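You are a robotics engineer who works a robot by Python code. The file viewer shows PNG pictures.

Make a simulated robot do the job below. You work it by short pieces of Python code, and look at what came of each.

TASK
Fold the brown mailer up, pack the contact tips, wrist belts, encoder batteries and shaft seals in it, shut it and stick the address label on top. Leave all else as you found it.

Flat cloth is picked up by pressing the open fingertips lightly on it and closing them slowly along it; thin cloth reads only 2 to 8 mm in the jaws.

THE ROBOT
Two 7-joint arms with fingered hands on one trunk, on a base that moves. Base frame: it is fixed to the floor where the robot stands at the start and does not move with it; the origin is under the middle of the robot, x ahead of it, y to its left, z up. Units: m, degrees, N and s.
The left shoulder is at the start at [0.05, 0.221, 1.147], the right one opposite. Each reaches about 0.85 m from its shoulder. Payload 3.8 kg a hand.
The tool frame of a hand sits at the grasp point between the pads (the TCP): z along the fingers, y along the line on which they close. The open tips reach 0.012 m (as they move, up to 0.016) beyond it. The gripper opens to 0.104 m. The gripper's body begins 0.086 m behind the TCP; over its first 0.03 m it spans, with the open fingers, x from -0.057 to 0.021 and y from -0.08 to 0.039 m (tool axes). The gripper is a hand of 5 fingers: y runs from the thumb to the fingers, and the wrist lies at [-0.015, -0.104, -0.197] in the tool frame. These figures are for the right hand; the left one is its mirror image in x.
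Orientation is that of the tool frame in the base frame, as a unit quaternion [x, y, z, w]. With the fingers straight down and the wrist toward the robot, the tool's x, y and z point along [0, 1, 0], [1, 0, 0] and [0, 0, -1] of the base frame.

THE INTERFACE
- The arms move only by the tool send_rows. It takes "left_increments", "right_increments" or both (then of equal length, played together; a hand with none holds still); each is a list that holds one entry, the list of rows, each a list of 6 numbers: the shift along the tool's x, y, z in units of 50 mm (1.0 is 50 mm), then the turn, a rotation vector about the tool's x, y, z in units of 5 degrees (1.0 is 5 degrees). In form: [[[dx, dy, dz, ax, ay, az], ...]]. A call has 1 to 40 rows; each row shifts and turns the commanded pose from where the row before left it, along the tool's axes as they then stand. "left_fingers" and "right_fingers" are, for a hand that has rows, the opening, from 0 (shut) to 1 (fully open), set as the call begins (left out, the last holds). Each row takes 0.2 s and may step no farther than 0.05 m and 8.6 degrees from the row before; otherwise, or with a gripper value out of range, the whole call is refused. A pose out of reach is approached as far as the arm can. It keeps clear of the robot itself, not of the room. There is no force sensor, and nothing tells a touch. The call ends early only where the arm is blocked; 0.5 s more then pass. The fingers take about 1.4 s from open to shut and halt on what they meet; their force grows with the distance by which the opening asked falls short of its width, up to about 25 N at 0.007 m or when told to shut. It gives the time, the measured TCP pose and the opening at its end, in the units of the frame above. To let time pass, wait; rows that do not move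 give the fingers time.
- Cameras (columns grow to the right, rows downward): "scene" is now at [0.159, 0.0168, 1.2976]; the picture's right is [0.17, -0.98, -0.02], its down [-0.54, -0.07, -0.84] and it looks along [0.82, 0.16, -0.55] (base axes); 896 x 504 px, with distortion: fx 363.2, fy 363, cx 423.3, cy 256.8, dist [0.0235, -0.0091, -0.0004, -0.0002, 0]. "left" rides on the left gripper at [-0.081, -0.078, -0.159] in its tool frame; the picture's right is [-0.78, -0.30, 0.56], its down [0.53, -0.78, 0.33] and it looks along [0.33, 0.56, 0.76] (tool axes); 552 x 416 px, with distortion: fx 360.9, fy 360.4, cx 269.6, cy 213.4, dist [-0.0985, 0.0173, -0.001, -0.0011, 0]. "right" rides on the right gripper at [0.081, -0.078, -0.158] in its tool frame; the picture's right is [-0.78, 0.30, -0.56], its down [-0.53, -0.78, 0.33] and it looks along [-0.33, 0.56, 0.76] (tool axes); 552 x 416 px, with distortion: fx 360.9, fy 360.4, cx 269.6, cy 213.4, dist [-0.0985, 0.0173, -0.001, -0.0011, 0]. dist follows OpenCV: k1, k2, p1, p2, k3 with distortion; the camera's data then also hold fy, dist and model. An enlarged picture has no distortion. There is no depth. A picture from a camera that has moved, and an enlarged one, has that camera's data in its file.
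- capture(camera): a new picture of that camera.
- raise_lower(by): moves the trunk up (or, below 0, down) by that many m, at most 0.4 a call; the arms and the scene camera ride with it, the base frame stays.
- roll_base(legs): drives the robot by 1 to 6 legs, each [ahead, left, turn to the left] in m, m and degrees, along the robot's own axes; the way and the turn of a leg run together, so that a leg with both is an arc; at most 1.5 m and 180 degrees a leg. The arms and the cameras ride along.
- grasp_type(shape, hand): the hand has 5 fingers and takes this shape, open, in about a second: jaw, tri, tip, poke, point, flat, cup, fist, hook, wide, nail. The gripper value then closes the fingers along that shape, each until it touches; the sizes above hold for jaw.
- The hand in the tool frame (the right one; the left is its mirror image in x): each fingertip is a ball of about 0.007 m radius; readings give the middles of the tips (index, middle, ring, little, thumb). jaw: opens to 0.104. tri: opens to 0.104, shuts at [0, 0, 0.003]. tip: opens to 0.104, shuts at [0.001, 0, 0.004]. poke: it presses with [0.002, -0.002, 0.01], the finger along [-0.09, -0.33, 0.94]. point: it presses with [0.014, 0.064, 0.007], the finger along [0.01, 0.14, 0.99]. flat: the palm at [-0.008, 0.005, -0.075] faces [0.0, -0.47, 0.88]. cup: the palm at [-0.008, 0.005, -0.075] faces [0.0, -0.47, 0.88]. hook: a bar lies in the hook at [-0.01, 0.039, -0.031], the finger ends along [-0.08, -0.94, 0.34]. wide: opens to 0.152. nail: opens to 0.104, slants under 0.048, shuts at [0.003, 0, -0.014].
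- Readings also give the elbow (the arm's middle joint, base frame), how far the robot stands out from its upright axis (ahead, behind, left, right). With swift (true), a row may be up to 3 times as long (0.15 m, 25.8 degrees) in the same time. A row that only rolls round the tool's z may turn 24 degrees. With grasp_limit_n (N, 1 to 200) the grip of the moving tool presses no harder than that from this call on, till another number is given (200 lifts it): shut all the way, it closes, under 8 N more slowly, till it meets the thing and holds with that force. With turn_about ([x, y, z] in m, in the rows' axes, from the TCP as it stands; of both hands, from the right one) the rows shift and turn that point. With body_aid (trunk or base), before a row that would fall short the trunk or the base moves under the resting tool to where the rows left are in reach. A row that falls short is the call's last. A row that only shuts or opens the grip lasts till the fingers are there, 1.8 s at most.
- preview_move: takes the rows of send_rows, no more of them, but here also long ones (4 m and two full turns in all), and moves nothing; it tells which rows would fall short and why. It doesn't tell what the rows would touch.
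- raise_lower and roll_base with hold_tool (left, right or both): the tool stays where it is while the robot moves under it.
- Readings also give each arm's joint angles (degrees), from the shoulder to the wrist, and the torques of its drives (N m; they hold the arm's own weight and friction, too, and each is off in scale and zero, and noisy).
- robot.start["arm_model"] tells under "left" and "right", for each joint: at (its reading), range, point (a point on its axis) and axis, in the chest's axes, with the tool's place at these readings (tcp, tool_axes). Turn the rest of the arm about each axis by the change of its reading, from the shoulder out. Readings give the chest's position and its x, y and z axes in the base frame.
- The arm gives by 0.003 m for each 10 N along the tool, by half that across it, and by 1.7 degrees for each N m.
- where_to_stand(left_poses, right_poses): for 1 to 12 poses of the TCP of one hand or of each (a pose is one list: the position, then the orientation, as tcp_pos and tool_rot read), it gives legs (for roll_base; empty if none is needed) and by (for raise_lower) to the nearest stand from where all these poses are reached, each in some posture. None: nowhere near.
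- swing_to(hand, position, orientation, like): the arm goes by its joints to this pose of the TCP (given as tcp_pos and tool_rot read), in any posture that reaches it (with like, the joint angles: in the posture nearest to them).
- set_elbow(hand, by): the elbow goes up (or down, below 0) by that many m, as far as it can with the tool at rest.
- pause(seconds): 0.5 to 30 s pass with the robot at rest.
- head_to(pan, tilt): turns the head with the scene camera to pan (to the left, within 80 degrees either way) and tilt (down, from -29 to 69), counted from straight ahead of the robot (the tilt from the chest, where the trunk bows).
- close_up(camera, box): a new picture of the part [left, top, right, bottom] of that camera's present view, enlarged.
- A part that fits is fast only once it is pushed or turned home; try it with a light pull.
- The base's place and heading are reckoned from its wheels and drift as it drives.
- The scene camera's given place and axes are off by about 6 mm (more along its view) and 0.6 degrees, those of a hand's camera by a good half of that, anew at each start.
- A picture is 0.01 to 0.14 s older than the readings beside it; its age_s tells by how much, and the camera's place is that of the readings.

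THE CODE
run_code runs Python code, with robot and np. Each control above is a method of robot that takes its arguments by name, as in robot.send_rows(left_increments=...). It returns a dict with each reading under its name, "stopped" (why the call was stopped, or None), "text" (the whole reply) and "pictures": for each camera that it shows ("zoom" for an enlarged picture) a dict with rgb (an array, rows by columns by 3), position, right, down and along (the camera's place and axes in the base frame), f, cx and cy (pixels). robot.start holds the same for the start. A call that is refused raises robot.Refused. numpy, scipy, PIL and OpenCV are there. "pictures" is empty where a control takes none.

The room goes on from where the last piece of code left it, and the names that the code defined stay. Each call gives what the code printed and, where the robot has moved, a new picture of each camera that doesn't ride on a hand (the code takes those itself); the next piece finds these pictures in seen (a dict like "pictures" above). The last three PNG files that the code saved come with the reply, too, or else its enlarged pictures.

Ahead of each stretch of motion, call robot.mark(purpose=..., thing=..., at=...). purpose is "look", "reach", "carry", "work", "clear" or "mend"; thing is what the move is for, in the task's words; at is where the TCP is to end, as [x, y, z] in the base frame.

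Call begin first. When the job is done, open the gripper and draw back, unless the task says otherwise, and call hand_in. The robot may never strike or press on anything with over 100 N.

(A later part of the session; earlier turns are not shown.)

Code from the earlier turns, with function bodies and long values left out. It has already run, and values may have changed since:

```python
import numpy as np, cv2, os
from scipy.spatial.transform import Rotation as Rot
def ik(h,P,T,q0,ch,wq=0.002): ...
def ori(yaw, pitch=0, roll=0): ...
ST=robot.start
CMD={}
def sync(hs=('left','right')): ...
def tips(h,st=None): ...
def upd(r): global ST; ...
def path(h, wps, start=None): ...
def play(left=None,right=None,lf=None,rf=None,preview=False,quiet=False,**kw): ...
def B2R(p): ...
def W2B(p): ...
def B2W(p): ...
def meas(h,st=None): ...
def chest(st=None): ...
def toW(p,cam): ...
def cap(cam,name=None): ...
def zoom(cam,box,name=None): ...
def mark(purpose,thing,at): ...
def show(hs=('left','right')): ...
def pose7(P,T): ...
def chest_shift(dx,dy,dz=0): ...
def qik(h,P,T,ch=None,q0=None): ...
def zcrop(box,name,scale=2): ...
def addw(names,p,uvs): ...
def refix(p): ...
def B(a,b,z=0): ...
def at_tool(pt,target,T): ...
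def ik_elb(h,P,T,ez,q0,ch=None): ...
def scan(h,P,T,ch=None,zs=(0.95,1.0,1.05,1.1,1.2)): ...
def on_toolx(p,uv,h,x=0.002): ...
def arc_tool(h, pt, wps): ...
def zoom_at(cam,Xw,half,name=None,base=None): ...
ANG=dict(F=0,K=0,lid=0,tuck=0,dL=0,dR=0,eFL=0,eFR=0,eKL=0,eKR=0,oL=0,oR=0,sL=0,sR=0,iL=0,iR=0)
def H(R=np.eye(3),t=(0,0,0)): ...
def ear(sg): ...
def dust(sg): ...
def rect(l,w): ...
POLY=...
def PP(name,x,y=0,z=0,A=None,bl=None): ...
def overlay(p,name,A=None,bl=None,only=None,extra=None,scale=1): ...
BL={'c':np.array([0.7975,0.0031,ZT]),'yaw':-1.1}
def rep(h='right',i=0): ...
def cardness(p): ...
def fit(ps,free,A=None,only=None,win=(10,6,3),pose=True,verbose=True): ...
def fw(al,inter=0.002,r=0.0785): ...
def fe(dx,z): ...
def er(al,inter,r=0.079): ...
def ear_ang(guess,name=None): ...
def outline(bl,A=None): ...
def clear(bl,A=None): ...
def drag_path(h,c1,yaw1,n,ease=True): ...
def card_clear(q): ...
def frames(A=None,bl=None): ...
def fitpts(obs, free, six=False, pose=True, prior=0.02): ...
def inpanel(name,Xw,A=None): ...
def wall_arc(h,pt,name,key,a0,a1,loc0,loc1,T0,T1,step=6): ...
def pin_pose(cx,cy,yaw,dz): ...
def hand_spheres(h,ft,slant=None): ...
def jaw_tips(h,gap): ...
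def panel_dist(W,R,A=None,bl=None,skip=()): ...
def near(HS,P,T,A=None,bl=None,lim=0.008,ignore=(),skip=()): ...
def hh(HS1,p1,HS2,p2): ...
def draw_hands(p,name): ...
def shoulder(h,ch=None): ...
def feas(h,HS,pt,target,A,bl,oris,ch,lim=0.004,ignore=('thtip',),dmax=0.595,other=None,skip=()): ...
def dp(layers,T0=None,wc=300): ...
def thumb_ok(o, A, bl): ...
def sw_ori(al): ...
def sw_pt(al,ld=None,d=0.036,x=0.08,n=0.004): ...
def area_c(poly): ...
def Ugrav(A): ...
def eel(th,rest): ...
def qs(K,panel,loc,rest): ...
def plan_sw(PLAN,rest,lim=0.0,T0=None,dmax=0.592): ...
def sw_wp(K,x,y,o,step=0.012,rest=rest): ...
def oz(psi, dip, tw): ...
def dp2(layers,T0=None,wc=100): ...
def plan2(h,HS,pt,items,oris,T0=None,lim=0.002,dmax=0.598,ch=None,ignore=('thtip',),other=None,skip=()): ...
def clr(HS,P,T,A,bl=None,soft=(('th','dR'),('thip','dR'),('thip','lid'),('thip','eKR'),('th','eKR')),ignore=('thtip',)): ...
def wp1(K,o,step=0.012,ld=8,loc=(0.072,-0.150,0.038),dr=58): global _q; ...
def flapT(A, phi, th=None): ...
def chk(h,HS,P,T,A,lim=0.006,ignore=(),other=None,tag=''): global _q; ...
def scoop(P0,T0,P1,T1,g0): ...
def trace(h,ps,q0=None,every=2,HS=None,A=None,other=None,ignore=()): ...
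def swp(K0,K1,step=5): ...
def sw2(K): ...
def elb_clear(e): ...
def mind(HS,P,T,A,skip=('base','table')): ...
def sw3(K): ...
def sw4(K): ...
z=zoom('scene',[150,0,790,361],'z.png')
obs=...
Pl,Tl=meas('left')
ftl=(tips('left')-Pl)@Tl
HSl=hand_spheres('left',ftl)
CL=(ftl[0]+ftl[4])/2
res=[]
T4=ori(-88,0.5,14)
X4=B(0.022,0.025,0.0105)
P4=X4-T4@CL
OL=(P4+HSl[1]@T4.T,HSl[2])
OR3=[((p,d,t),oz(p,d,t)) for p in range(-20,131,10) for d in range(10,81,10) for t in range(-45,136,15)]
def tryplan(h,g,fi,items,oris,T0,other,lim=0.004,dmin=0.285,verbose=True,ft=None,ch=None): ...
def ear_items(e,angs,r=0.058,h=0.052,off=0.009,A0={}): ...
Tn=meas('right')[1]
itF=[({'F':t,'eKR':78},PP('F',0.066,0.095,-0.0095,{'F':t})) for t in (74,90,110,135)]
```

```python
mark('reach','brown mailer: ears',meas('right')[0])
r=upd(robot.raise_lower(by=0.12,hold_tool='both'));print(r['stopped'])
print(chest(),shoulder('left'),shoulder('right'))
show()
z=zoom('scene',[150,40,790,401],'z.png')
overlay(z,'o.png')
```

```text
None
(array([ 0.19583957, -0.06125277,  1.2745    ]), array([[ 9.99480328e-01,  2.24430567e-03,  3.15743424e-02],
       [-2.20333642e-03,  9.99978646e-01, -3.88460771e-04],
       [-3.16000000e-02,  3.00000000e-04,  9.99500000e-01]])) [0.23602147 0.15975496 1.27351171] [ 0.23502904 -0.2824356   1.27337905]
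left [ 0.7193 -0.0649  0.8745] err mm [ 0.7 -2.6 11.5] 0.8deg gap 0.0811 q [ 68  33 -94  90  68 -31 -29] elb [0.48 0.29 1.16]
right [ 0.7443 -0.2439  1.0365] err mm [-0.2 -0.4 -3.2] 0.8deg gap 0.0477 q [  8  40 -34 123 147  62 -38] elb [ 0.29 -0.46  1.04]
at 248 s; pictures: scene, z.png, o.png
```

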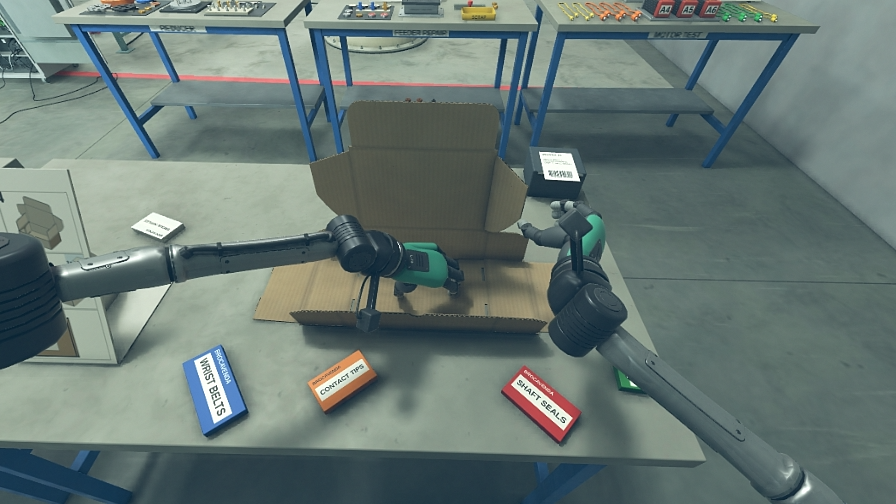

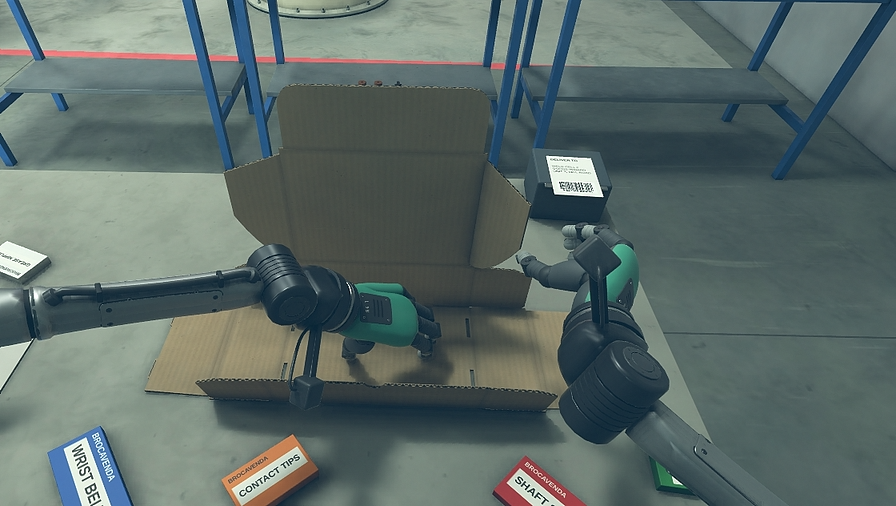

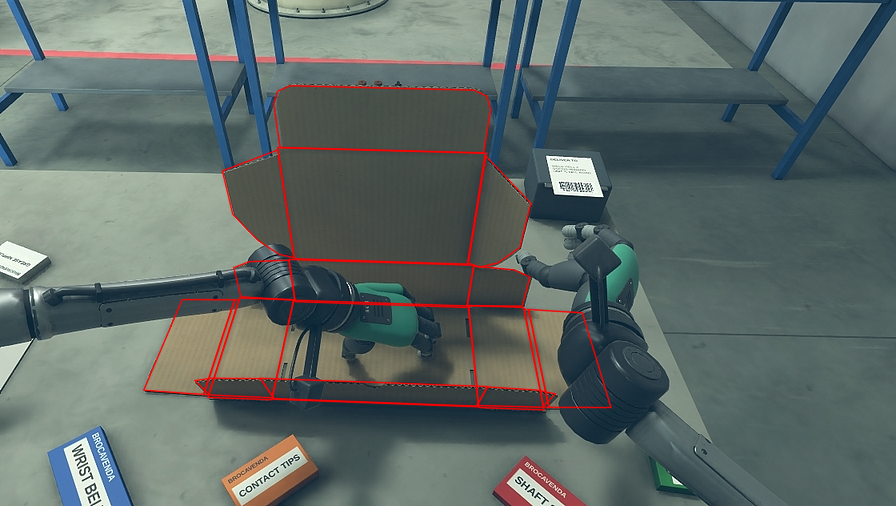

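```python
sync(['right'])
fit(z,['F'],win=(6,3),only=['base','oL','oR','iL','iR','F','eFL','eFR'])
ftR=jaw_tips('right',0.05);HS5=hand_spheres('right',ftR);IXr=ftR[0];TH5=ftR[4]
def run_chk(h,HS,ps,As,other=None,ignore=(),lim=0.004,q0=None,every=1):
    q=np.array(ST[h+'_joint angles'] if q0 is None else q0,float);worst={}
    for i,((P,T),A) in enumerate(zip(ps,As)):
        q,e,ea,pts=ik(h,P,T,q,chest());n=near(HS,P,T,A,lim=lim,ignore=ignore);o=hh(HS,(P,T),*other) if other else None
        if n or e>0.001 or i==len(ps)-1 or (o and o[2]<15) or pts[3][2]<0.945 or (h=='left' and card_clear(q)<0.07):
            print(i,np.round(P,3),q.round(0),'e %.3f'%e,'elb',pts[3].round(2),n,o or '',('card %.3f'%card_clear(q)) if h=='left' else '')
    return q
def ear_arc(h,pt,e,T0,T1,a0,a1,step=12,r=0.058,hh_=0.052,off=0.0087,A0={}):
    sg=np.sign(POLY[e][2][1]);ps=[];As=[];n=int(np.ceil(abs(a1-a0)/step));rv=Rot.from_matrix(T0.T@T1).as_rotvec()
    for i in range(1,n+1):
        t=a0+(a1-a0)*i/n;A={**A0,e:t};T=T0@Rot.from_rotvec(rv*i/n).as_matrix();ps.append((at_tool(pt,PP(e,r,sg*hh_,-off,A),T),T));As.append(A)
    return ps,As
Te=oz(78,30,75)
ap=arc_tool('right',IXr,[(B(0.085,-0.27,0.09),oz(62,30,80),0.03,7),(B(0.108,-0.225,0.056),Te,0.02,6),(B(0.104,-0.186,0.054),Te,0.015)])
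arc,As=ear_arc('right',IXr,'eKR',Te,Te,0,124)
print(len(ap),len(arc))
q=run_chk('right',HS5,ap+arc,[{}]*len(ap)+As,other=(HSl,(P4,T4)))
```

```text
fit c [ 0.7325 -0.0554] yaw -1.35 {'F': 74.8} n 43 med 0.28
13 11
13 [ 0.782 -0.246  0.903] [ 29.  47. -48.  74. 153. -23. -44.] e 0.000 elb [ 0.35 -0.48  1.09] {'f0tip-eKR': 0} ('thtip', 'f1', 142) 
14 [ 0.771 -0.244  0.904] [ 27.  49. -47.  78. 154. -21. -45.] e 0.000 elb [ 0.34 -0.49  1.09] {'f0tip-eKR': 0} ('thtip', 'f0', 140) 
15 [ 0.76  -0.24   0.905] [ 25.  50. -47.  81. 154. -20. -45.] e 0.000 elb [ 0.33 -0.49  1.09] {'f0tip-eKR': 0} ('thtip', 'f0', 136) 
16 [ 0.75  -0.234  0.906] [ 23.  51. -46.  84. 154. -18. -46.] e 0.000 elb [ 0.33 -0.5   1.09] {'f0tip-eKR': 0} ('f0tip', 'f2', 130) 
17 [ 0.742 -0.226  0.906] [ 21.  51. -46.  86. 154. -16. -46.] e 0.000 elb [ 0.32 -0.5   1.09] {'f0tip-eKR': 0} ('f0tip', 'f2', 122) 
18 [ 0.735 -0.216  0.907] [ 20.  52. -46.  88. 154. -14. -46.] e 0.000 elb [ 0.32 -0.5   1.09] {'f0tip-eKR': 0} ('f0tip', 'f1', 113) 
19 [ 0.731 -0.206  0.907] [ 20.  51. -46.  90. 154. -12. -46.] e 0.000 elb [ 0.32 -0.5   1.09] {'f0tip-eKR': 0} ('f0tip', 'f1', 102) 
20 [ 0.728 -0.194  0.907] [ 20.  51. -47.  91. 154. -11. -46.] e 0.000 elb [ 0.32 -0.5   1.09] {'f0tip-eKR': 0} ('f0tip', 'f1', 91) 
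21 [ 0.728 -0.183  0.907] [ 21.  50. -48.  92. 153.  -9. -46.] e 0.000 elb [ 0.32 -0.49  1.09] {'f0tip-eKR': 0} ('f0tip', 'f1', 79) 
22 [ 0.73  -0.172  0.907] [ 22.  49. -50.  92. 153.  -8. -46.] e 0.000 elb [ 0.33 -0.49  1.09] {'f0tip-eKR': 0} ('f0tip', 'f1', 68) 
23 [ 0.734 -0.161  0.907] [ 24.  48. -52.  91. 153.  -6. -45.] e 0.000 elb [ 0.33 -0.48  1.08] {'f0tip-eKR': 0} ('f0tip', 'f1', 57)
at 248 s; pictures: none, as the robot has not moved
```

```python
Pl,Tl=meas('left');Xl=Pl+Tl@CL
psL=arc_tool('left',CL,[(Xl+[0,0,0.002],Tl,0.008),(Xl+[0.012,0.01,0.008],Tl,0.02),(X4+[0,0,0.007],T4,0.015,4),(X4-[0,0,0.012],T4,0.005)])
print(len(psL));run_chk('left',HSl,psL,[{}]*len(psL),ignore=('thtip','f0tip','f1tip','f0','thip'))
mark('reach','brown mailer: back right ear',ap[-1][0])
r=play(left=psL,right=ap,rf=0.48)
mark('work','brown mailer: back right ear',arc[-1][0])
r=play(right=arc)
ANG['eKR']=124
z=zoom('scene',[330,180,630,349],'z.png')
overlay(z,'o.png')
```

```text
10
9 [ 0.757 -0.029  0.862] [ 65.  29. -86.  72.  96. -40. -63.] e 0.000 elb [0.48 0.28 1.16] {'f2tip-base': 0, 'f2tip-table': 3}  card 0.257
left [ 0.7579 -0.029   0.8745] err mm [ 0.4  0.  12.2] 0.8deg gap 0.0827 q [ 68  30 -90  74  99 -38 -62] elb [0.49 0.28 1.16]
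right [ 0.8002 -0.2474  0.9044] err mm [-0.5  0.5  0.7] 0.5deg gap 0.0496 q [ 26  40 -37  70 134 -28 -33] elb [ 0.36 -0.46  1.07]
right [ 0.735  -0.1592  0.9069] err mm [1.  1.6 0.1] 0.7deg gap 0.049 q [ 20  46 -46  92 132  -8 -27] elb [ 0.33 -0.48  1.07]
at 254 s; pictures: scene, z.png, o.png
```

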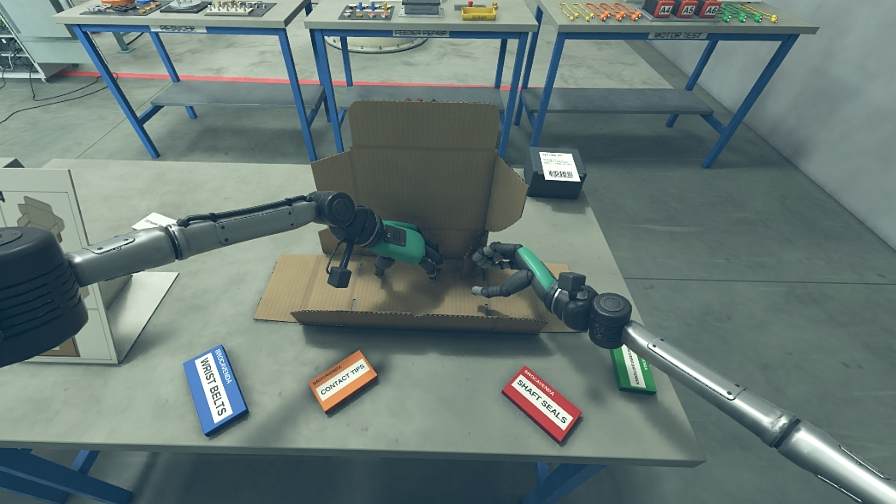

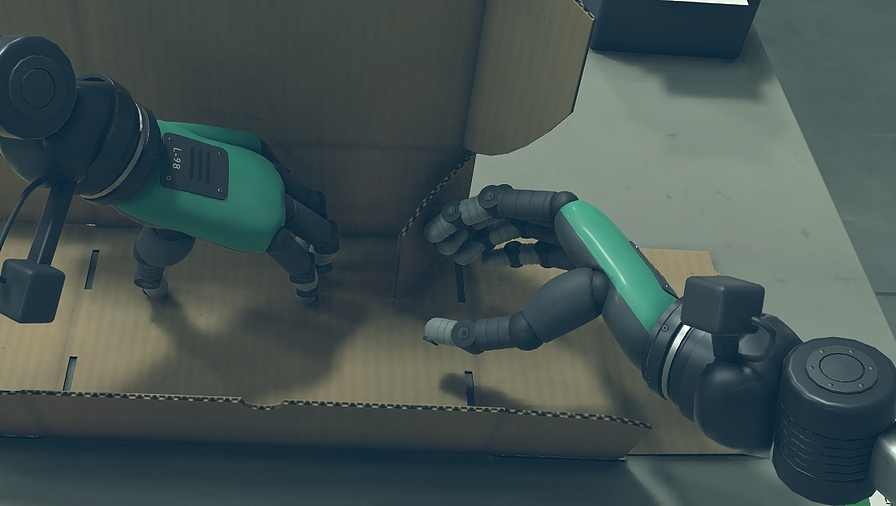

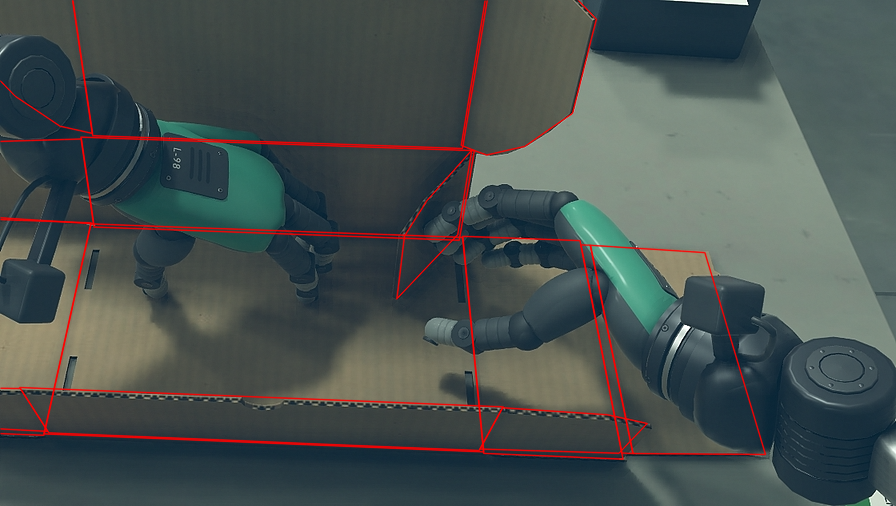

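```python
ANG['eKR']=82
OL=(meas('left')[0]+HSl[1]@meas('left')[1].T,HSl[2])
OR3=[((p,d,t),oz(p,d,t)) for p in range(0,121,10) for d in range(10,71,10) for t in range(-30,121,15)]
itF=[({'F':t},PP('F',0.066,0.100,-0.0095,{'F':t})) for t in (74,95,115,135)]
itE=ear_items('eFR',(0,30,60,90,122),off=0.0095,A0={'F':87})
for g in (0.05,0.075,0.1): tryplan('right',g,4,itF+itE,OR3,Te,OL,lim=0.007)
```

```text
g 0.05 fi 4 [((80, 30, 60), 10), ((80, 30, 60), 12), ((70, 30, 45), 12), ((60, 30, 30), 9), ((70, 30, 30), 11), ((70, 30, 30), 18), ((70, 30, 30), 20), ((70, 30, 30), 10), ((80, 30, 30), 10)] [318, 388, 315, 221, 502, 598, 419, 190, 105]
  g 0.075 fi 4 [((70, 30, 60), 11), ((70, 30, 60), 10), ((70, 30, 45), 12), ((70, 30, 30), 8), ((70, 30, 30), 10), ((70, 30, 15), 16), ((70, 30, 15), 16), ((70, 30, 15), 7), ((70, 30, 15), 10)] [319, 377, 328, 242, 480, 542, 418, 184, 76]
  g 0.1 fi 4 [((60, 30, 45), 9), ((60, 30, 30), 11), ((60, 30, 30), 12), ((60, 30, 30), 12), ((60, 30, 30), 10), ((60, 30, 15), 17), ((60, 30, 0), 19), ((60, 30, 0), 17), ((60, 30, 0), 9)] [266, 395, 404, 290, 384, 502, 350, 171, 69]
at 254 s; pictures: none, as the robot has not moved
```

```python
TF0=oz(75,30,45);TF1=oz(66,30,30);TE=oz(72,30,30)
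P,T=CMD['right'];X0=P+T@TH5;print(inpanel('base',X0))
ap=arc_tool('right',TH5,[(X0+[0.0,-0.045,0.012],T,0.016),(B(-0.05,-0.155,0.10),oz(76,30,58),0.025),(B(-0.105,-0.125,0.105),TF0,0.03),(B(-0.122,-0.105,0.085),TF0,0.02),(PP('F',0.066,0.10,-0.0125,{'F':74}),TF0,0.015)])
arc=[];As=[];rv=Rot.from_matrix(TF0.T@TF1).as_rotvec()
for t in np.linspace(74,135,10)[1:]:
    T=TF0@Rot.from_rotvec(rv*(t-74)/61).as_matrix();arc.append((at_tool(TH5,PP('F',0.066,0.10,-0.0095,{'F':t}),T),T));As.append({'F':t})
print(len(ap),len(arc))
Lp=meas('left')
q=run_chk('right',HS5,ap,[{'eKR':100}]*2+[{}]*(len(ap)-2),other=(HSl,Lp),lim=0.006)
q=run_chk('right',HS5,arc,As,other=(HSl,Lp),ignore=('thtip',),q0=q)
print(near(HSl,*Lp,{'F':135},lim=0.015,skip=('base','table')))
```

```text
[-0.02712333 -0.10112563  0.03648768]
13 9
0 [ 0.734 -0.176  0.911] [ 19.  47. -44.  92. 133. -10. -28.] e 0.000 elb [ 0.32 -0.48  1.08] {'f0-eKR': 0, 'f0tip-eKR': -8, 'f1tip-eKR': -1} ('f0tip', 'f1', 72) 
1 [ 0.734 -0.191  0.915] [ 18.  49. -42.  92. 134. -12. -28.] e 0.000 elb [ 0.31 -0.49  1.08] {'f0tip-eKR': 5} ('f0tip', 'f1', 88) 
2 [ 0.734 -0.206  0.919] [ 17.  50. -40.  92. 135. -14. -29.] e 0.000 elb [ 0.31 -0.49  1.08] {'f0tip-eKR': 4} ('f0tip', 'f1', 103) 
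11 [ 0.636 -0.152  0.955] [ -9.  40. -17. 108. 133. -25. -64.] e 0.000 elb [ 0.22 -0.46  1.04] {'thtip-F': 4} ('f1tip', 'f0', 93) 
12 [ 0.64  -0.15   0.943] [ -8.  38. -18. 105. 133. -27. -65.] e 0.000 elb [ 0.22 -0.45  1.04] {'thtip-F': 4} ('f1tip', 'f0', 86) 
8 [ 0.705 -0.15   0.941] [  2.  28. -17.  93. 131. -34. -79.] e 0.000 elb [ 0.26 -0.41  1.01] {} ('f0tip', 'f0', 61) 
{'f3-K': 14, 'f3tip-K': 12, 'f0tip-table': 3, 'f1tip-table': 7, 'thtip-table': 3}
at 254 s; pictures: none, as the robot has not moved
```

```python
mark('reach','brown mailer: front wall',ap[-1][0])
r=play(right=ap,quiet=True)
mark('work','brown mailer: front wall',arc[-1][0])
r=play(right=arc)
ANG['F']=135
z=zoom('scene',[230,170,630,396],'z.png')
overlay(z,'o.png')
```

```text
right [ 0.7055 -0.1489  0.9449] err mm [0.3 1.5 4.1] 0.4deg gap 0.0499 q [  2  27 -16  93 129 -34 -77] elb [ 0.27 -0.41  1.01]
at 260 s; pictures: scene, z.png, o.png
```

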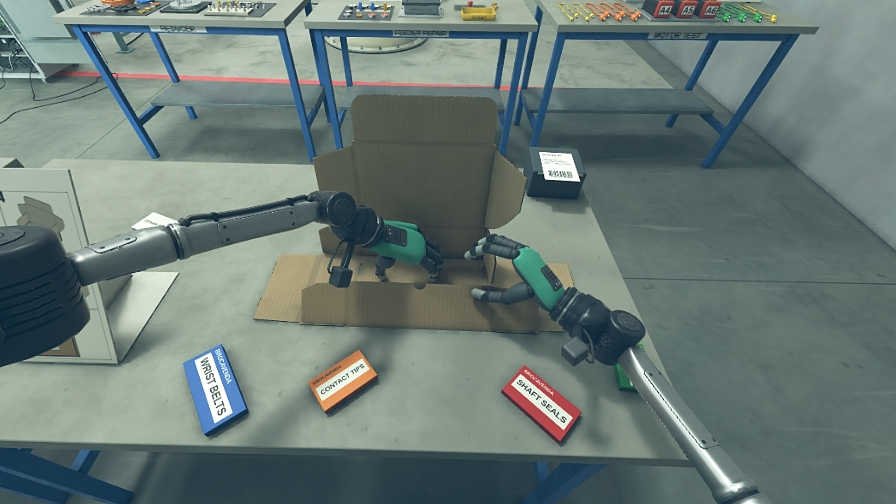

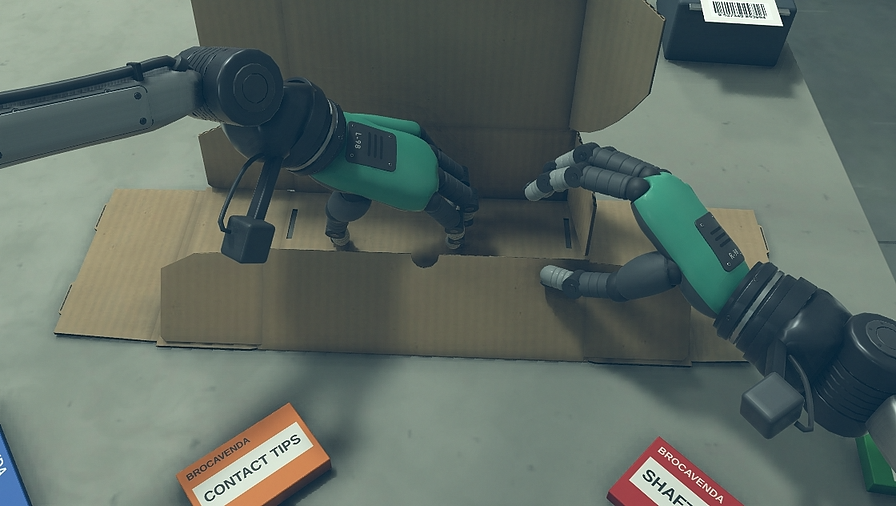

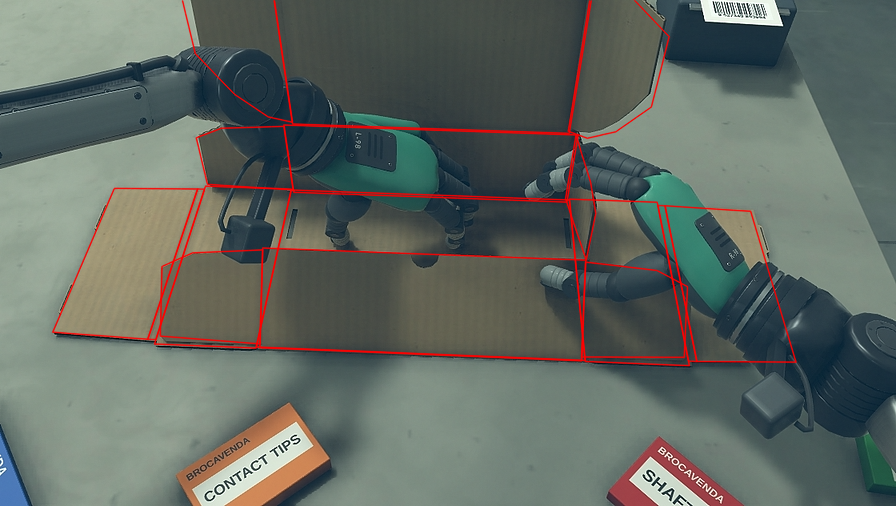

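```python
back=[];rv=Rot.from_matrix(TF1.T@TE).as_rotvec()
for i,(t,y) in enumerate(((126,0.10),(115,0.102),(103,0.108),(92,0.12),(84,0.145),(83,0.168))):
    T=TF1@Rot.from_rotvec(rv*(i+1)/6).as_matrix();back.append((at_tool(TH5,PP('F',0.066-0.002*i,y,-0.0095-0.001*i,{'F':t}),T),T))
ANG['F']=87
back.append((at_tool(TH5,PP('eFR',0.058,-0.052,-0.012),TE),TE))
arc,As=ear_arc('right',TH5,'eFR',TE,oz(78,30,30),0,122,off=0.0095)
q=run_chk('right',HS5,back[-3:]+arc,[{}]*3+As,other=(HSl,Lp),ignore=('thtip',))
mark('work','brown mailer: front right ear',arc[-1][0])
r=play(right=back+arc)
ANG['eFR']=122
z=zoom('scene',[230,80,630,396],'z.png')
overlay(z,'o.png')
```

```text
13 [ 0.715 -0.15   0.942] [ 13.  28. -19.  80. 130. -49. -76.] e 0.000 elb [ 0.31 -0.41  1.02] {} ('f0tip', 'f0', 57) 
right [ 0.7153 -0.1582  0.9448] err mm [ 0.  -8.5  2.7] 1.3deg gap 0.0468 q [ 12  30 -20  82 129 -48 -74] elb [ 0.31 -0.42  1.02]
at 264 s; pictures: scene, z.png, o.png
```

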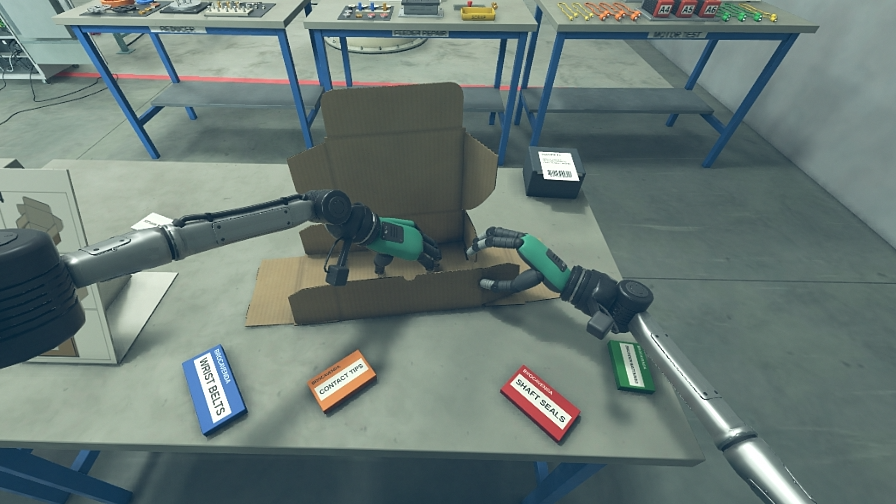

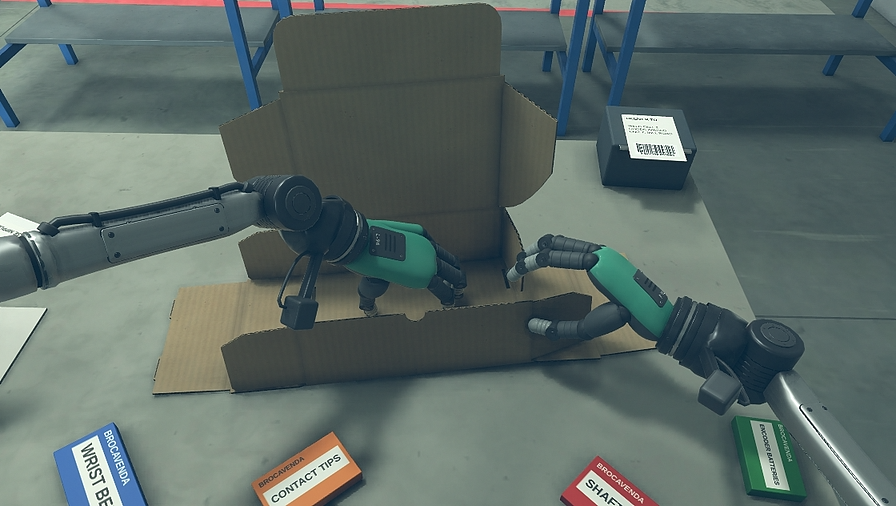

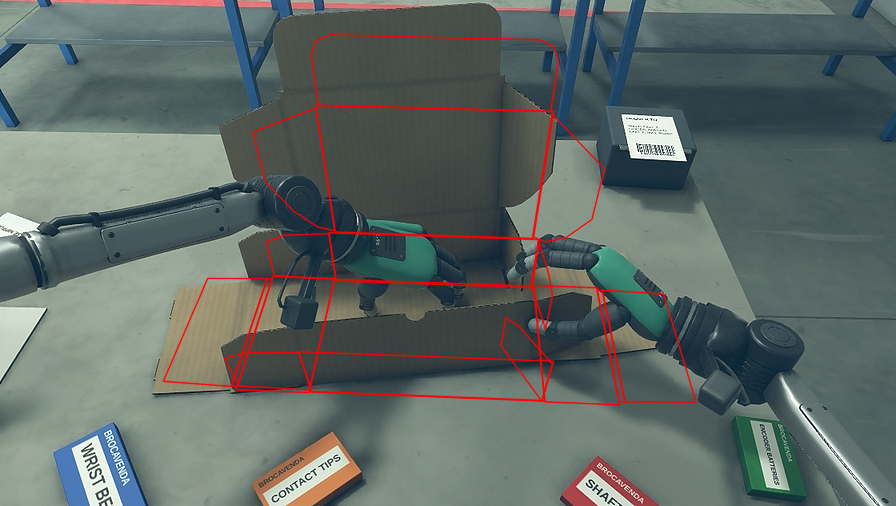

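```python
P,T=CMD['right']
ps=path('right',[(P+[-0.03,-0.02,0.006],T,0.012),(P+[-0.06,-0.05,0.012],T,0.02)])
mark('mend','brown mailer: front right ear',ps[-1][0])
r=play(right=ps)
z=zoom('scene',[230,60,630,376],'z.png')
BL['yaw']=9;BL['c']=np.array([0.752,-0.045,0.86]);ANG.update(F=90,eFR=5,K=80,eKR=80)
overlay(z,'o.png')
```

```text
right [ 0.6574 -0.1972  0.9557] err mm [2.2 2.5 1.6] 0.6deg gap 0.0495 q [ -2  36 -11  94 135 -50 -76] elb [ 0.25 -0.45  1.03]
at 267 s; pictures: scene, z.png, o.png
```

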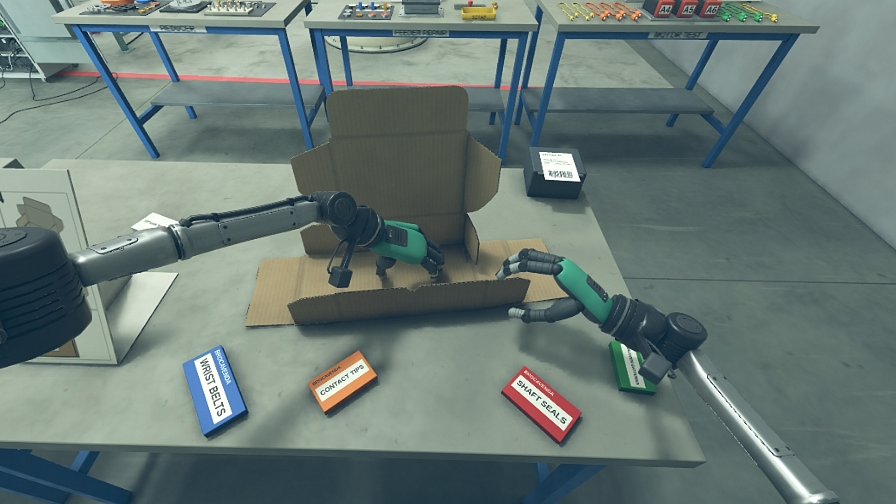

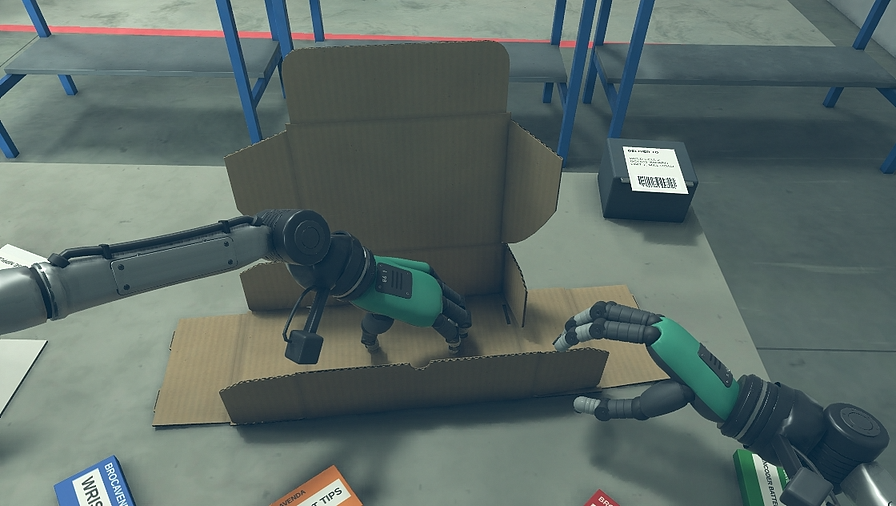

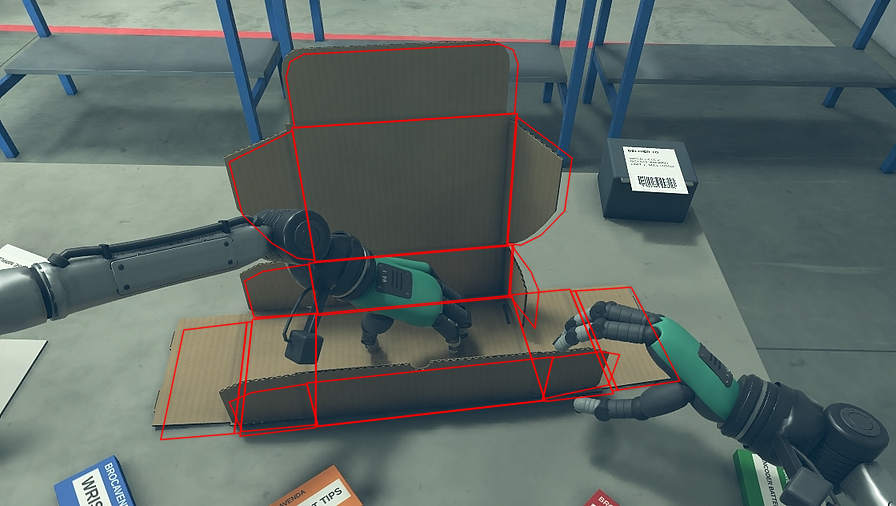

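```python
obs=[(z,'iL',0.0767,0.0785,(154,426)),(z,'iL',0.0767,-0.0785,(178,319)),(z,'iR',0.0767,0.0785,(627,286)),(z,'dL',0.07,-0.132,(224,158)),(z,'dL',0.07,-0.07,(238,213)),(z,'dR',0.07,0.132,(561,156)),(z,'dR',0.07,0.07,(557,209)),(z,'eFL',0.079,0.061,(219,391)),(z,'eFR',0.079,-0.061,(608,352)),(z,'eKL',0.079,-0.061,(239,274)),(z,'lid',0,-0.118,(504,243)),(z,'eKR',0.079,0.061,(527,293)),(z,'eKR',0.079,0.006,(523,327)),(z,'oL',0.08,0.0855,(236,426)),(z,'dR',0,0.161,(511,121))]
fitpts(obs,['K','lid','dR','F','eFR','eKR'])
fit(z,['F','eFR'],win=(5,3),only=['base','oL','oR','iL','iR','F','eFL','eFR'])
overlay(z,'o.png')
z2=zoom_at('scene',B(-0.07,-0.15,0.04),45,'z.png')
```

```text
c [ 0.7605 -0.0356  0.86  ] ypr [ 7.7 -0.  -0. ] {'K': 83.6, 'lid': -1.7, 'dR': 47.0, 'F': 89.5, 'eFR': 5.2, 'eKR': 83.4} res [0.9 2.7 1.6 1.5 4.1 3.2 1.5 1.3 0.9 1.2 1.8 0.2 1.  4.6 6.8]
fit c [ 0.7622 -0.0326] yaw 7.62 {'F': 90.0, 'eFR': 4.7} n 94 med 0.50
at 267 s; pictures: o.png, z.png
```

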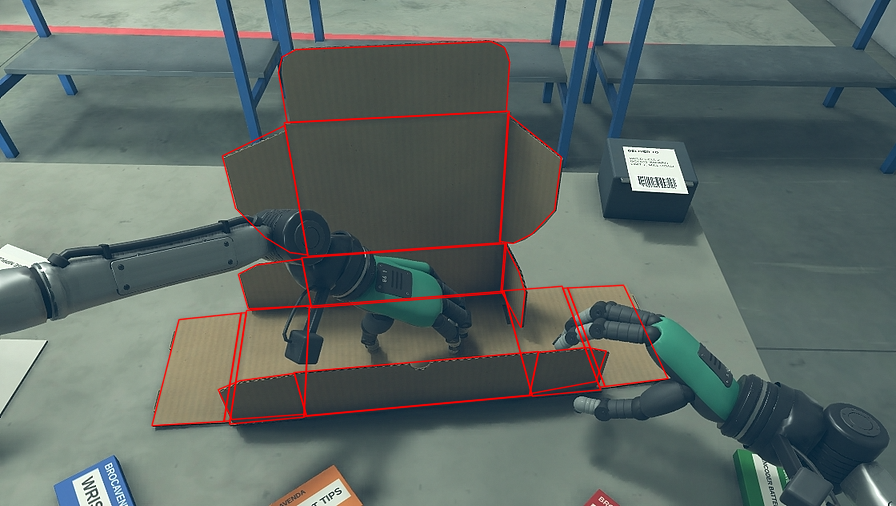

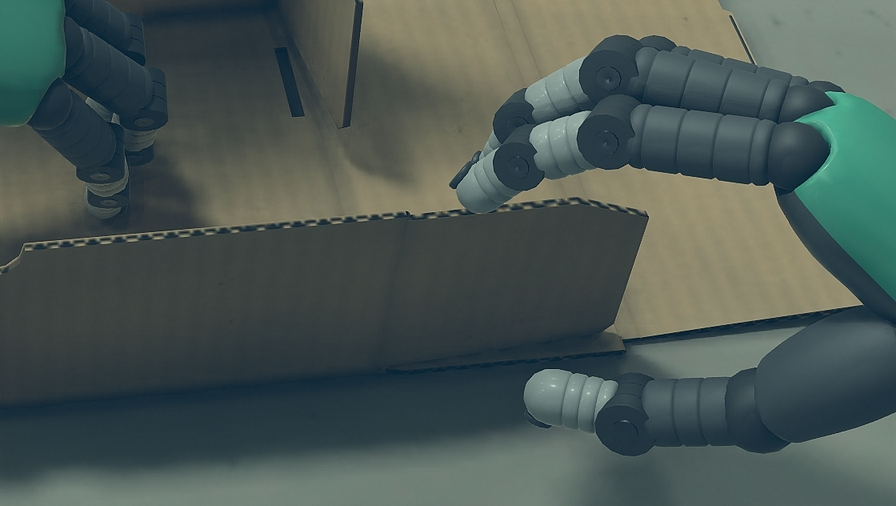

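```python
YB=BL['yaw']
Pl,Tl=meas('left');ftl=(tips('left')-Pl)@Tl;HSl=hand_spheres('left',ftl);CL=(ftl[0]+ftl[4])/2;print(inpanel('base',Pl+Tl@CL))
for roll in (14,20,26):
    for a in (-0.06,-0.055,-0.05,-0.045,-0.04):
        T=ori(-88+YB,0.5,roll);P=B(a,0.0,0.0105)-T@CL
        print(roll,a,near(HSl,P,T,{'F':88},lim=0.008,skip=('base','table')))
```

```text
[-0.00397565  0.00209509  0.00990581]
14 -0.06 {'palm-F': -4, 'f0-F': -5, 'th-F': -10, 'f0tip-table': 3, 'f1tip-table': 6, 'thtip-table': 3}
14 -0.055 {'palm-F': -2, 'f0-F': 0, 'th-F': -5, 'f0tip-table': 3, 'f1tip-table': 6, 'thtip-table': 3}
14 -0.05 {'palm-F': 1, 'f0-F': 5, 'th-F': 0, 'f0tip-table': 3, 'f1tip-table': 6, 'thtip-table': 3}
14 -0.045 {'palm-F': 5, 'th-F': 5, 'f0tip-table': 3, 'f1tip-table': 6, 'thtip-table': 3}
14 -0.04 {'f0tip-table': 3, 'f1tip-table': 6, 'thtip-table': 3}
20 -0.06 {'palm-F': -7, 'f0-F': -11, 'f1-F': 8, 'thip-F': 7, 'th-F': -17, 'f0tip-table': 3, 'f1tip-table': 7, 'thtip-table': 3}
20 -0.055 {'palm-F': -8, 'f0-F': -6, 'th-F': -12, 'f0tip-table': 3, 'f1tip-table': 7, 'thtip-table': 3}
20 -0.05 {'palm-F': -6, 'f0-F': -1, 'th-F': -7, 'f0tip-table': 3, 'f1tip-table': 7, 'thtip-table': 3}
20 -0.045 {'palm-F': -3, 'f0-F': 4, 'th-F': -2, 'f0tip-table': 3, 'f1tip-table': 7, 'thtip-table': 3}
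20 -0.04 {'palm-F': 1, 'th-F': 3, 'f0tip-table': 3, 'f1tip-table': 7, 'thtip-table': 3}
26 -0.06 {'palm-F': -4, 'f0-F': -7, 'f1-F': 1, 'thip-F': 5, 'th-F': -15, 'f0tip-table': 2, 'thtip-table': 4}
26 -0.055 {'palm-F': -9, 'f0-F': -10, 'f1-F': 6, 'th-F': -19, 'f0tip-table': 2, 'thtip-table': 4}
26 -0.05 {'palm-F': -11, 'f0-F': -7, 'th-F': -14, 'f0tip-table': 2, 'thtip-table': 4}
26 -0.045 {'palm-F': -11, 'f0-F': -2, 'th-F': -9, 'f0tip-table': 2, 'thtip-table': 4}
26 -0.04 {'palm-F': -8, 'f0-F': 3, 'th-F': -4, 'f0tip-table': 2, 'thtip-table': 4}
at 267 s; pictures: none, as the robot has not moved
```

```python
T5=ori(-88+YB,0.5,22);X5=B(-0.048,0.0,0.0105);P5=X5-T5@CL;OL=(P5+HSl[1]@T5.T,HSl[2])
ANG['F']=88
itE=ear_items('eFR',(5,30,60,90,120),r=0.062,h=0.02,off=0.0095)
for g in (0.05,0.075,0.1): tryplan('right',g,4,itE,OR3,meas('right')[1],OL,lim=0.006)
```

```text
g 0.05 fi 4 [((70, 30, 15), 10), ((70, 30, 15), 8), ((70, 30, 15), 9), ((70, 30, 0), 6), ((60, 30, 0), 6)] [315, 340, 156, 22, 2]
  g 0.075 fi 4 [((70, 30, 15), 12), ((70, 30, 15), 10), ((70, 30, 15), 11), ((70, 30, 15), 8), ((70, 30, 15), 8)] [341, 300, 184, 55, 23]
  g 0.1 fi 4 [((70, 30, 15), 10), ((70, 30, 15), 16), ((70, 30, 15), 16), ((70, 30, 15), 7), ((70, 30, 15), 8)] [319, 324, 234, 76, 23]
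at 267 s; pictures: none, as the robot has not moved
```

```python
ANG['F']=90
ftR=jaw_tips('right',0.075);HS7=hand_spheres('right',ftR);TH7=ftR[4]
TE=oz(72,30,15)
ap=arc_tool('right',TH7,[(PP('eFR',0.064,-0.03,-0.028),TE,0.015,5),(PP('eFR',0.063,-0.02,-0.012),TE,0.01)])
arc,As=ear_arc('right',TH7,'eFR',TE,TE,5,45,step=10,r=0.062,hh_=0.02,off=0.0095)
Lp=meas('left')
q=run_chk('right',HS7,ap+arc,[{}]*len(ap)+As,other=(HSl,Lp),ignore=('thtip',),lim=0.006)
mark('mend','brown mailer: front right ear',arc[-1][0])
r=play(right=ap+arc,rf=0.72)
ANG['eFR']=45
z=zoom('scene',[330,210,630,379],'z.png')
overlay(z,'o.png')
```

```text
10 [ 0.756 -0.199  0.921] [ 24.  24. -16.  57. 132. -66. -95.] e 0.000 elb [ 0.36 -0.39  1.03] {} ('f0tip', 'f2', 80) 
right [ 0.7572 -0.1963  0.922 ] err mm [1.5 2.6 1.4] 0.7deg gap 0.078 q [ 23  24 -16  59 131 -65 -94] elb [ 0.36 -0.39  1.03]
at 270 s; pictures: scene, z.png, o.png
```

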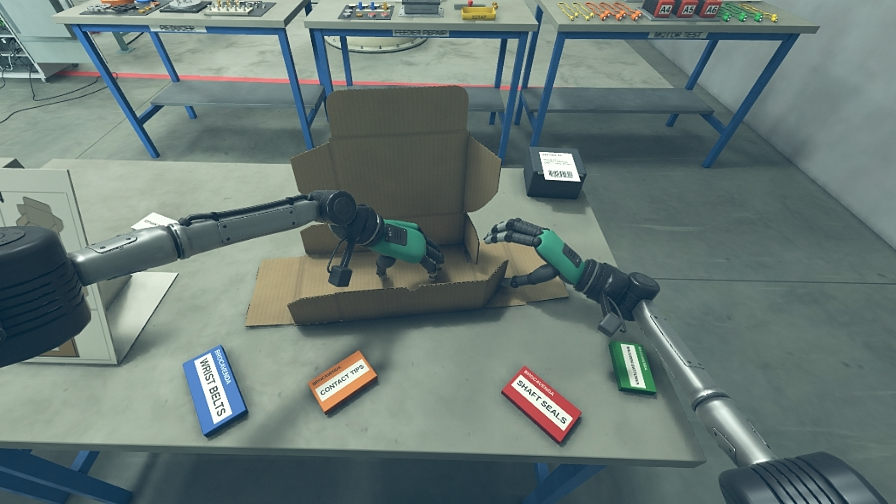

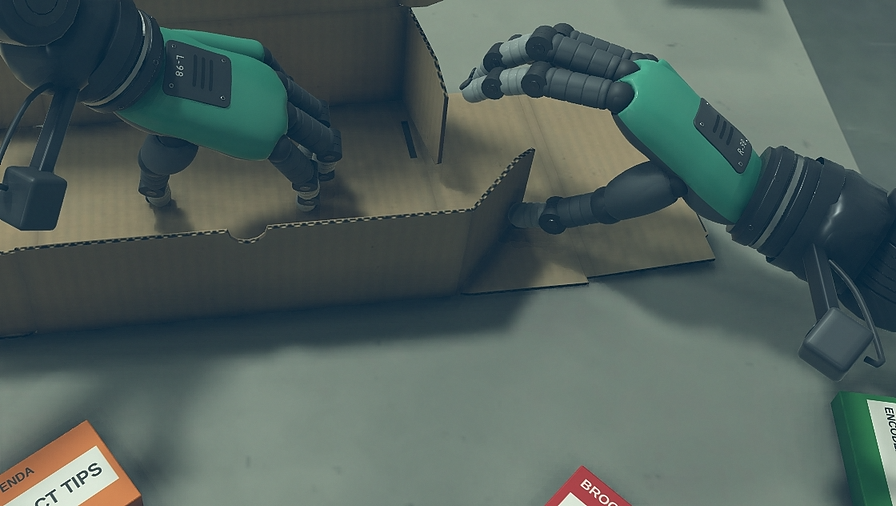

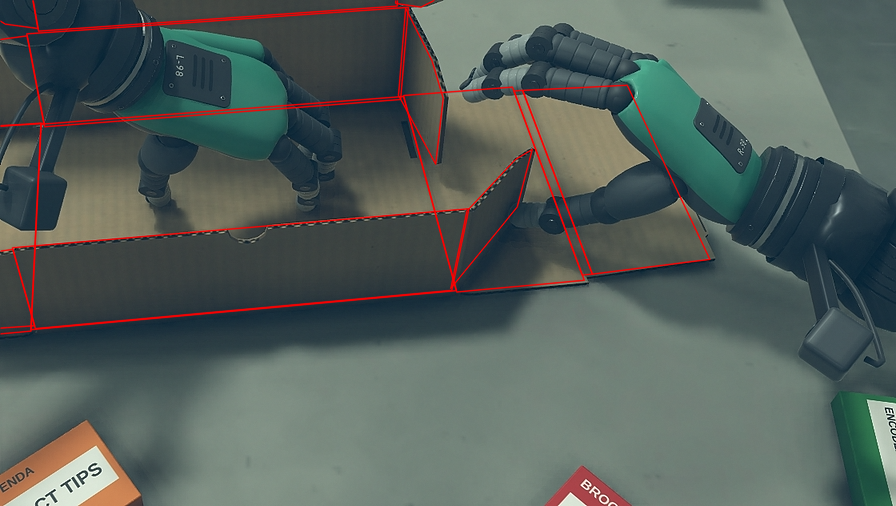

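```python
arc,As=ear_arc('right',TH7,'eFR',TE,oz(74,30,15),45,121,step=11,r=0.062,hh_=0.02,off=0.0095)
q=run_chk('right',HS7,arc,As,other=(HSl,Lp),ignore=('thtip',),lim=0.006)
mark('work','brown mailer: front right ear',arc[-1][0])
r=play(right=arc)
ANG['eFR']=122
z=zoom('scene',[330,210,630,379])
overlay(z,'o.png')
```

```text
2 [ 0.773 -0.168  0.921] [ 28.  20. -18.  52. 130. -65. -96.] e 0.000 elb [ 0.38 -0.37  1.04] {'f2tip-eKR': 5} ('f0tip', 'f2', 52) 
6 [ 0.766 -0.122  0.921] [ 27.  17. -20.  56. 128. -61. -95.] e 0.000 elb [ 0.38 -0.36  1.03] {} ('f0tip', 'f2', 15) 
right [ 0.769  -0.1198  0.9229] err mm [3.  2.1 2.3] 0.4deg gap 0.0762 q [ 27  17 -21  57 129 -60 -96] elb [ 0.38 -0.36  1.03]
at 272 s; pictures: scene, o.png
```

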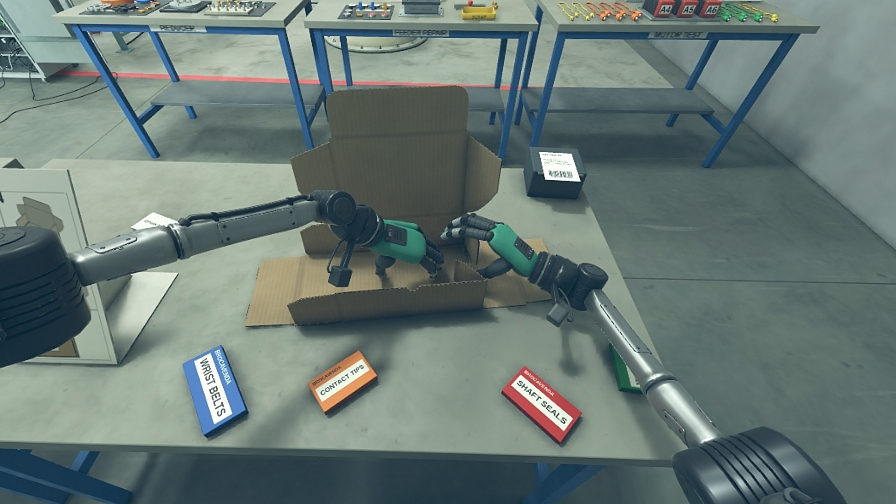

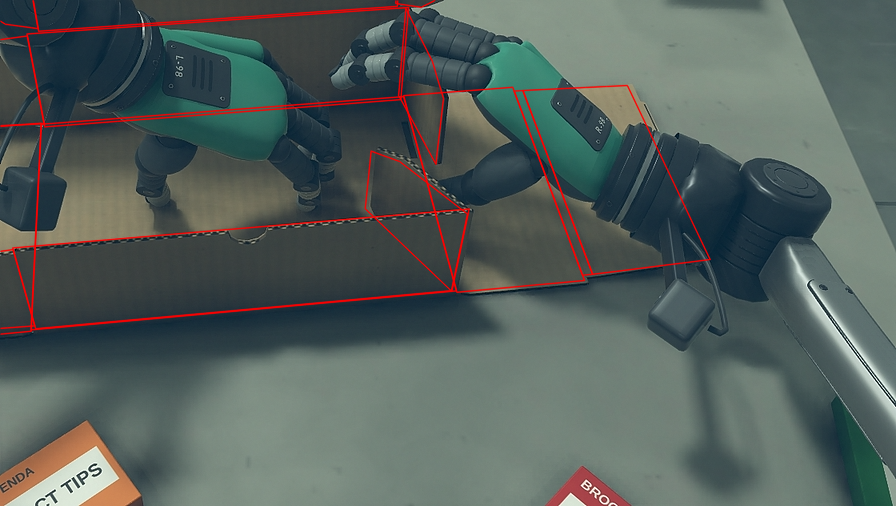

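```python
ANG['eFR']=80;sync(['right'])
def ozL(psi,dip,tw): return oz(-psi,dip,-tw)
TPn=ori(YB,12,0);XP=PP('F',0.054,0.035,0);print(inpanel('base',XP))
HS4=hand_spheres('right',jaw_tips('right',0.045))
P,T=CMD['right'];X0=P+T@TH7
ap=arc_tool('right',TH7,[(B(-0.022,-0.125,0.028),T,0.014),(B(-0.03,-0.165,0.06),T,0.025),(B(-0.07,-0.165,0.115),oz(60,42,10),0.03)])
ap+=path('right',[(XP+[-0.006,-0.01,0.06],TPn,0.03,8),(XP,TPn,0.018)],start=ap[-1])
print(len(ap));q=run_chk('right',HS7,ap,[{'eFR':105}]*2+[{}]*(len(ap)-2),lim=0.006)
ftL=jaw_tips('left',0.05);HL5=hand_spheres('left',ftL);IXl=ftL[0];THl5=ftL[4]
OR3L=[((p,d,t),ozL(p,d,t)) for p in range(0,121,10) for d in range(10,71,10) for t in range(-30,121,15)]
HSs=hand_spheres('right',jaw_tips('right',0.003));ORr=(XP+HSs[1]@TPn.T,HSs[2])
for hh_ in (0.052,0.04): tryplan('left',0.05,0,ear_items('eKL',(0,30,60,90,122),h=hh_),OR3L,ozL(70,30,75),ORr,lim=0.006)
tryplan('left',0.075,4,ear_items('eFL',(0,30,60,90,122),r=0.062,h=0.02,off=0.0095,A0={'eKL':83}),OR3L,ozL(62,30,15),ORr,lim=0.006)
```

```text
[-0.0845 -0.035   0.054 ]
19
0 [ 0.771 -0.132  0.925] [ 28.  18. -20.  56. 130. -62. -96.] e 0.000 elb [ 0.38 -0.36  1.03] {'thtip-eFR': -6}  
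2 [ 0.773 -0.158  0.938] [ 28.  21. -19.  57. 130. -63. -93.] e 0.000 elb [ 0.38 -0.38  1.04] {'thtip-eFR': -7}  
18 [ 0.683 -0.078  0.915] [  8.   7. -34. 112. -14. -70.  29.] e 0.000 elb [ 0.29 -0.3   0.99] {}  
  g 0.05 fi 0 [((80, 30, 75), 6), ((80, 30, 75), 10), ((70, 30, 75), 10), ((60, 40, 75), 10), ((60, 40, 75), 7)] [13, 73, 135, 116, 59]
  g 0.05 fi 0 [((90, 40, 75), 7), ((80, 40, 75), 9), ((70, 40, 75), 10), ((60, 50, 75), 8), ((50, 50, 75), 6)] [10, 56, 102, 82, 42]
  g 0.075 fi 4 [((60, 30, 15), 9), ((60, 30, 15), 10), ((60, 30, 15), 10), ((60, 30, 15), 9), ((60, 30, 15), 9)] [273, 269, 216, 145, 104]
at 272 s; pictures: none, as the robot has not moved
```

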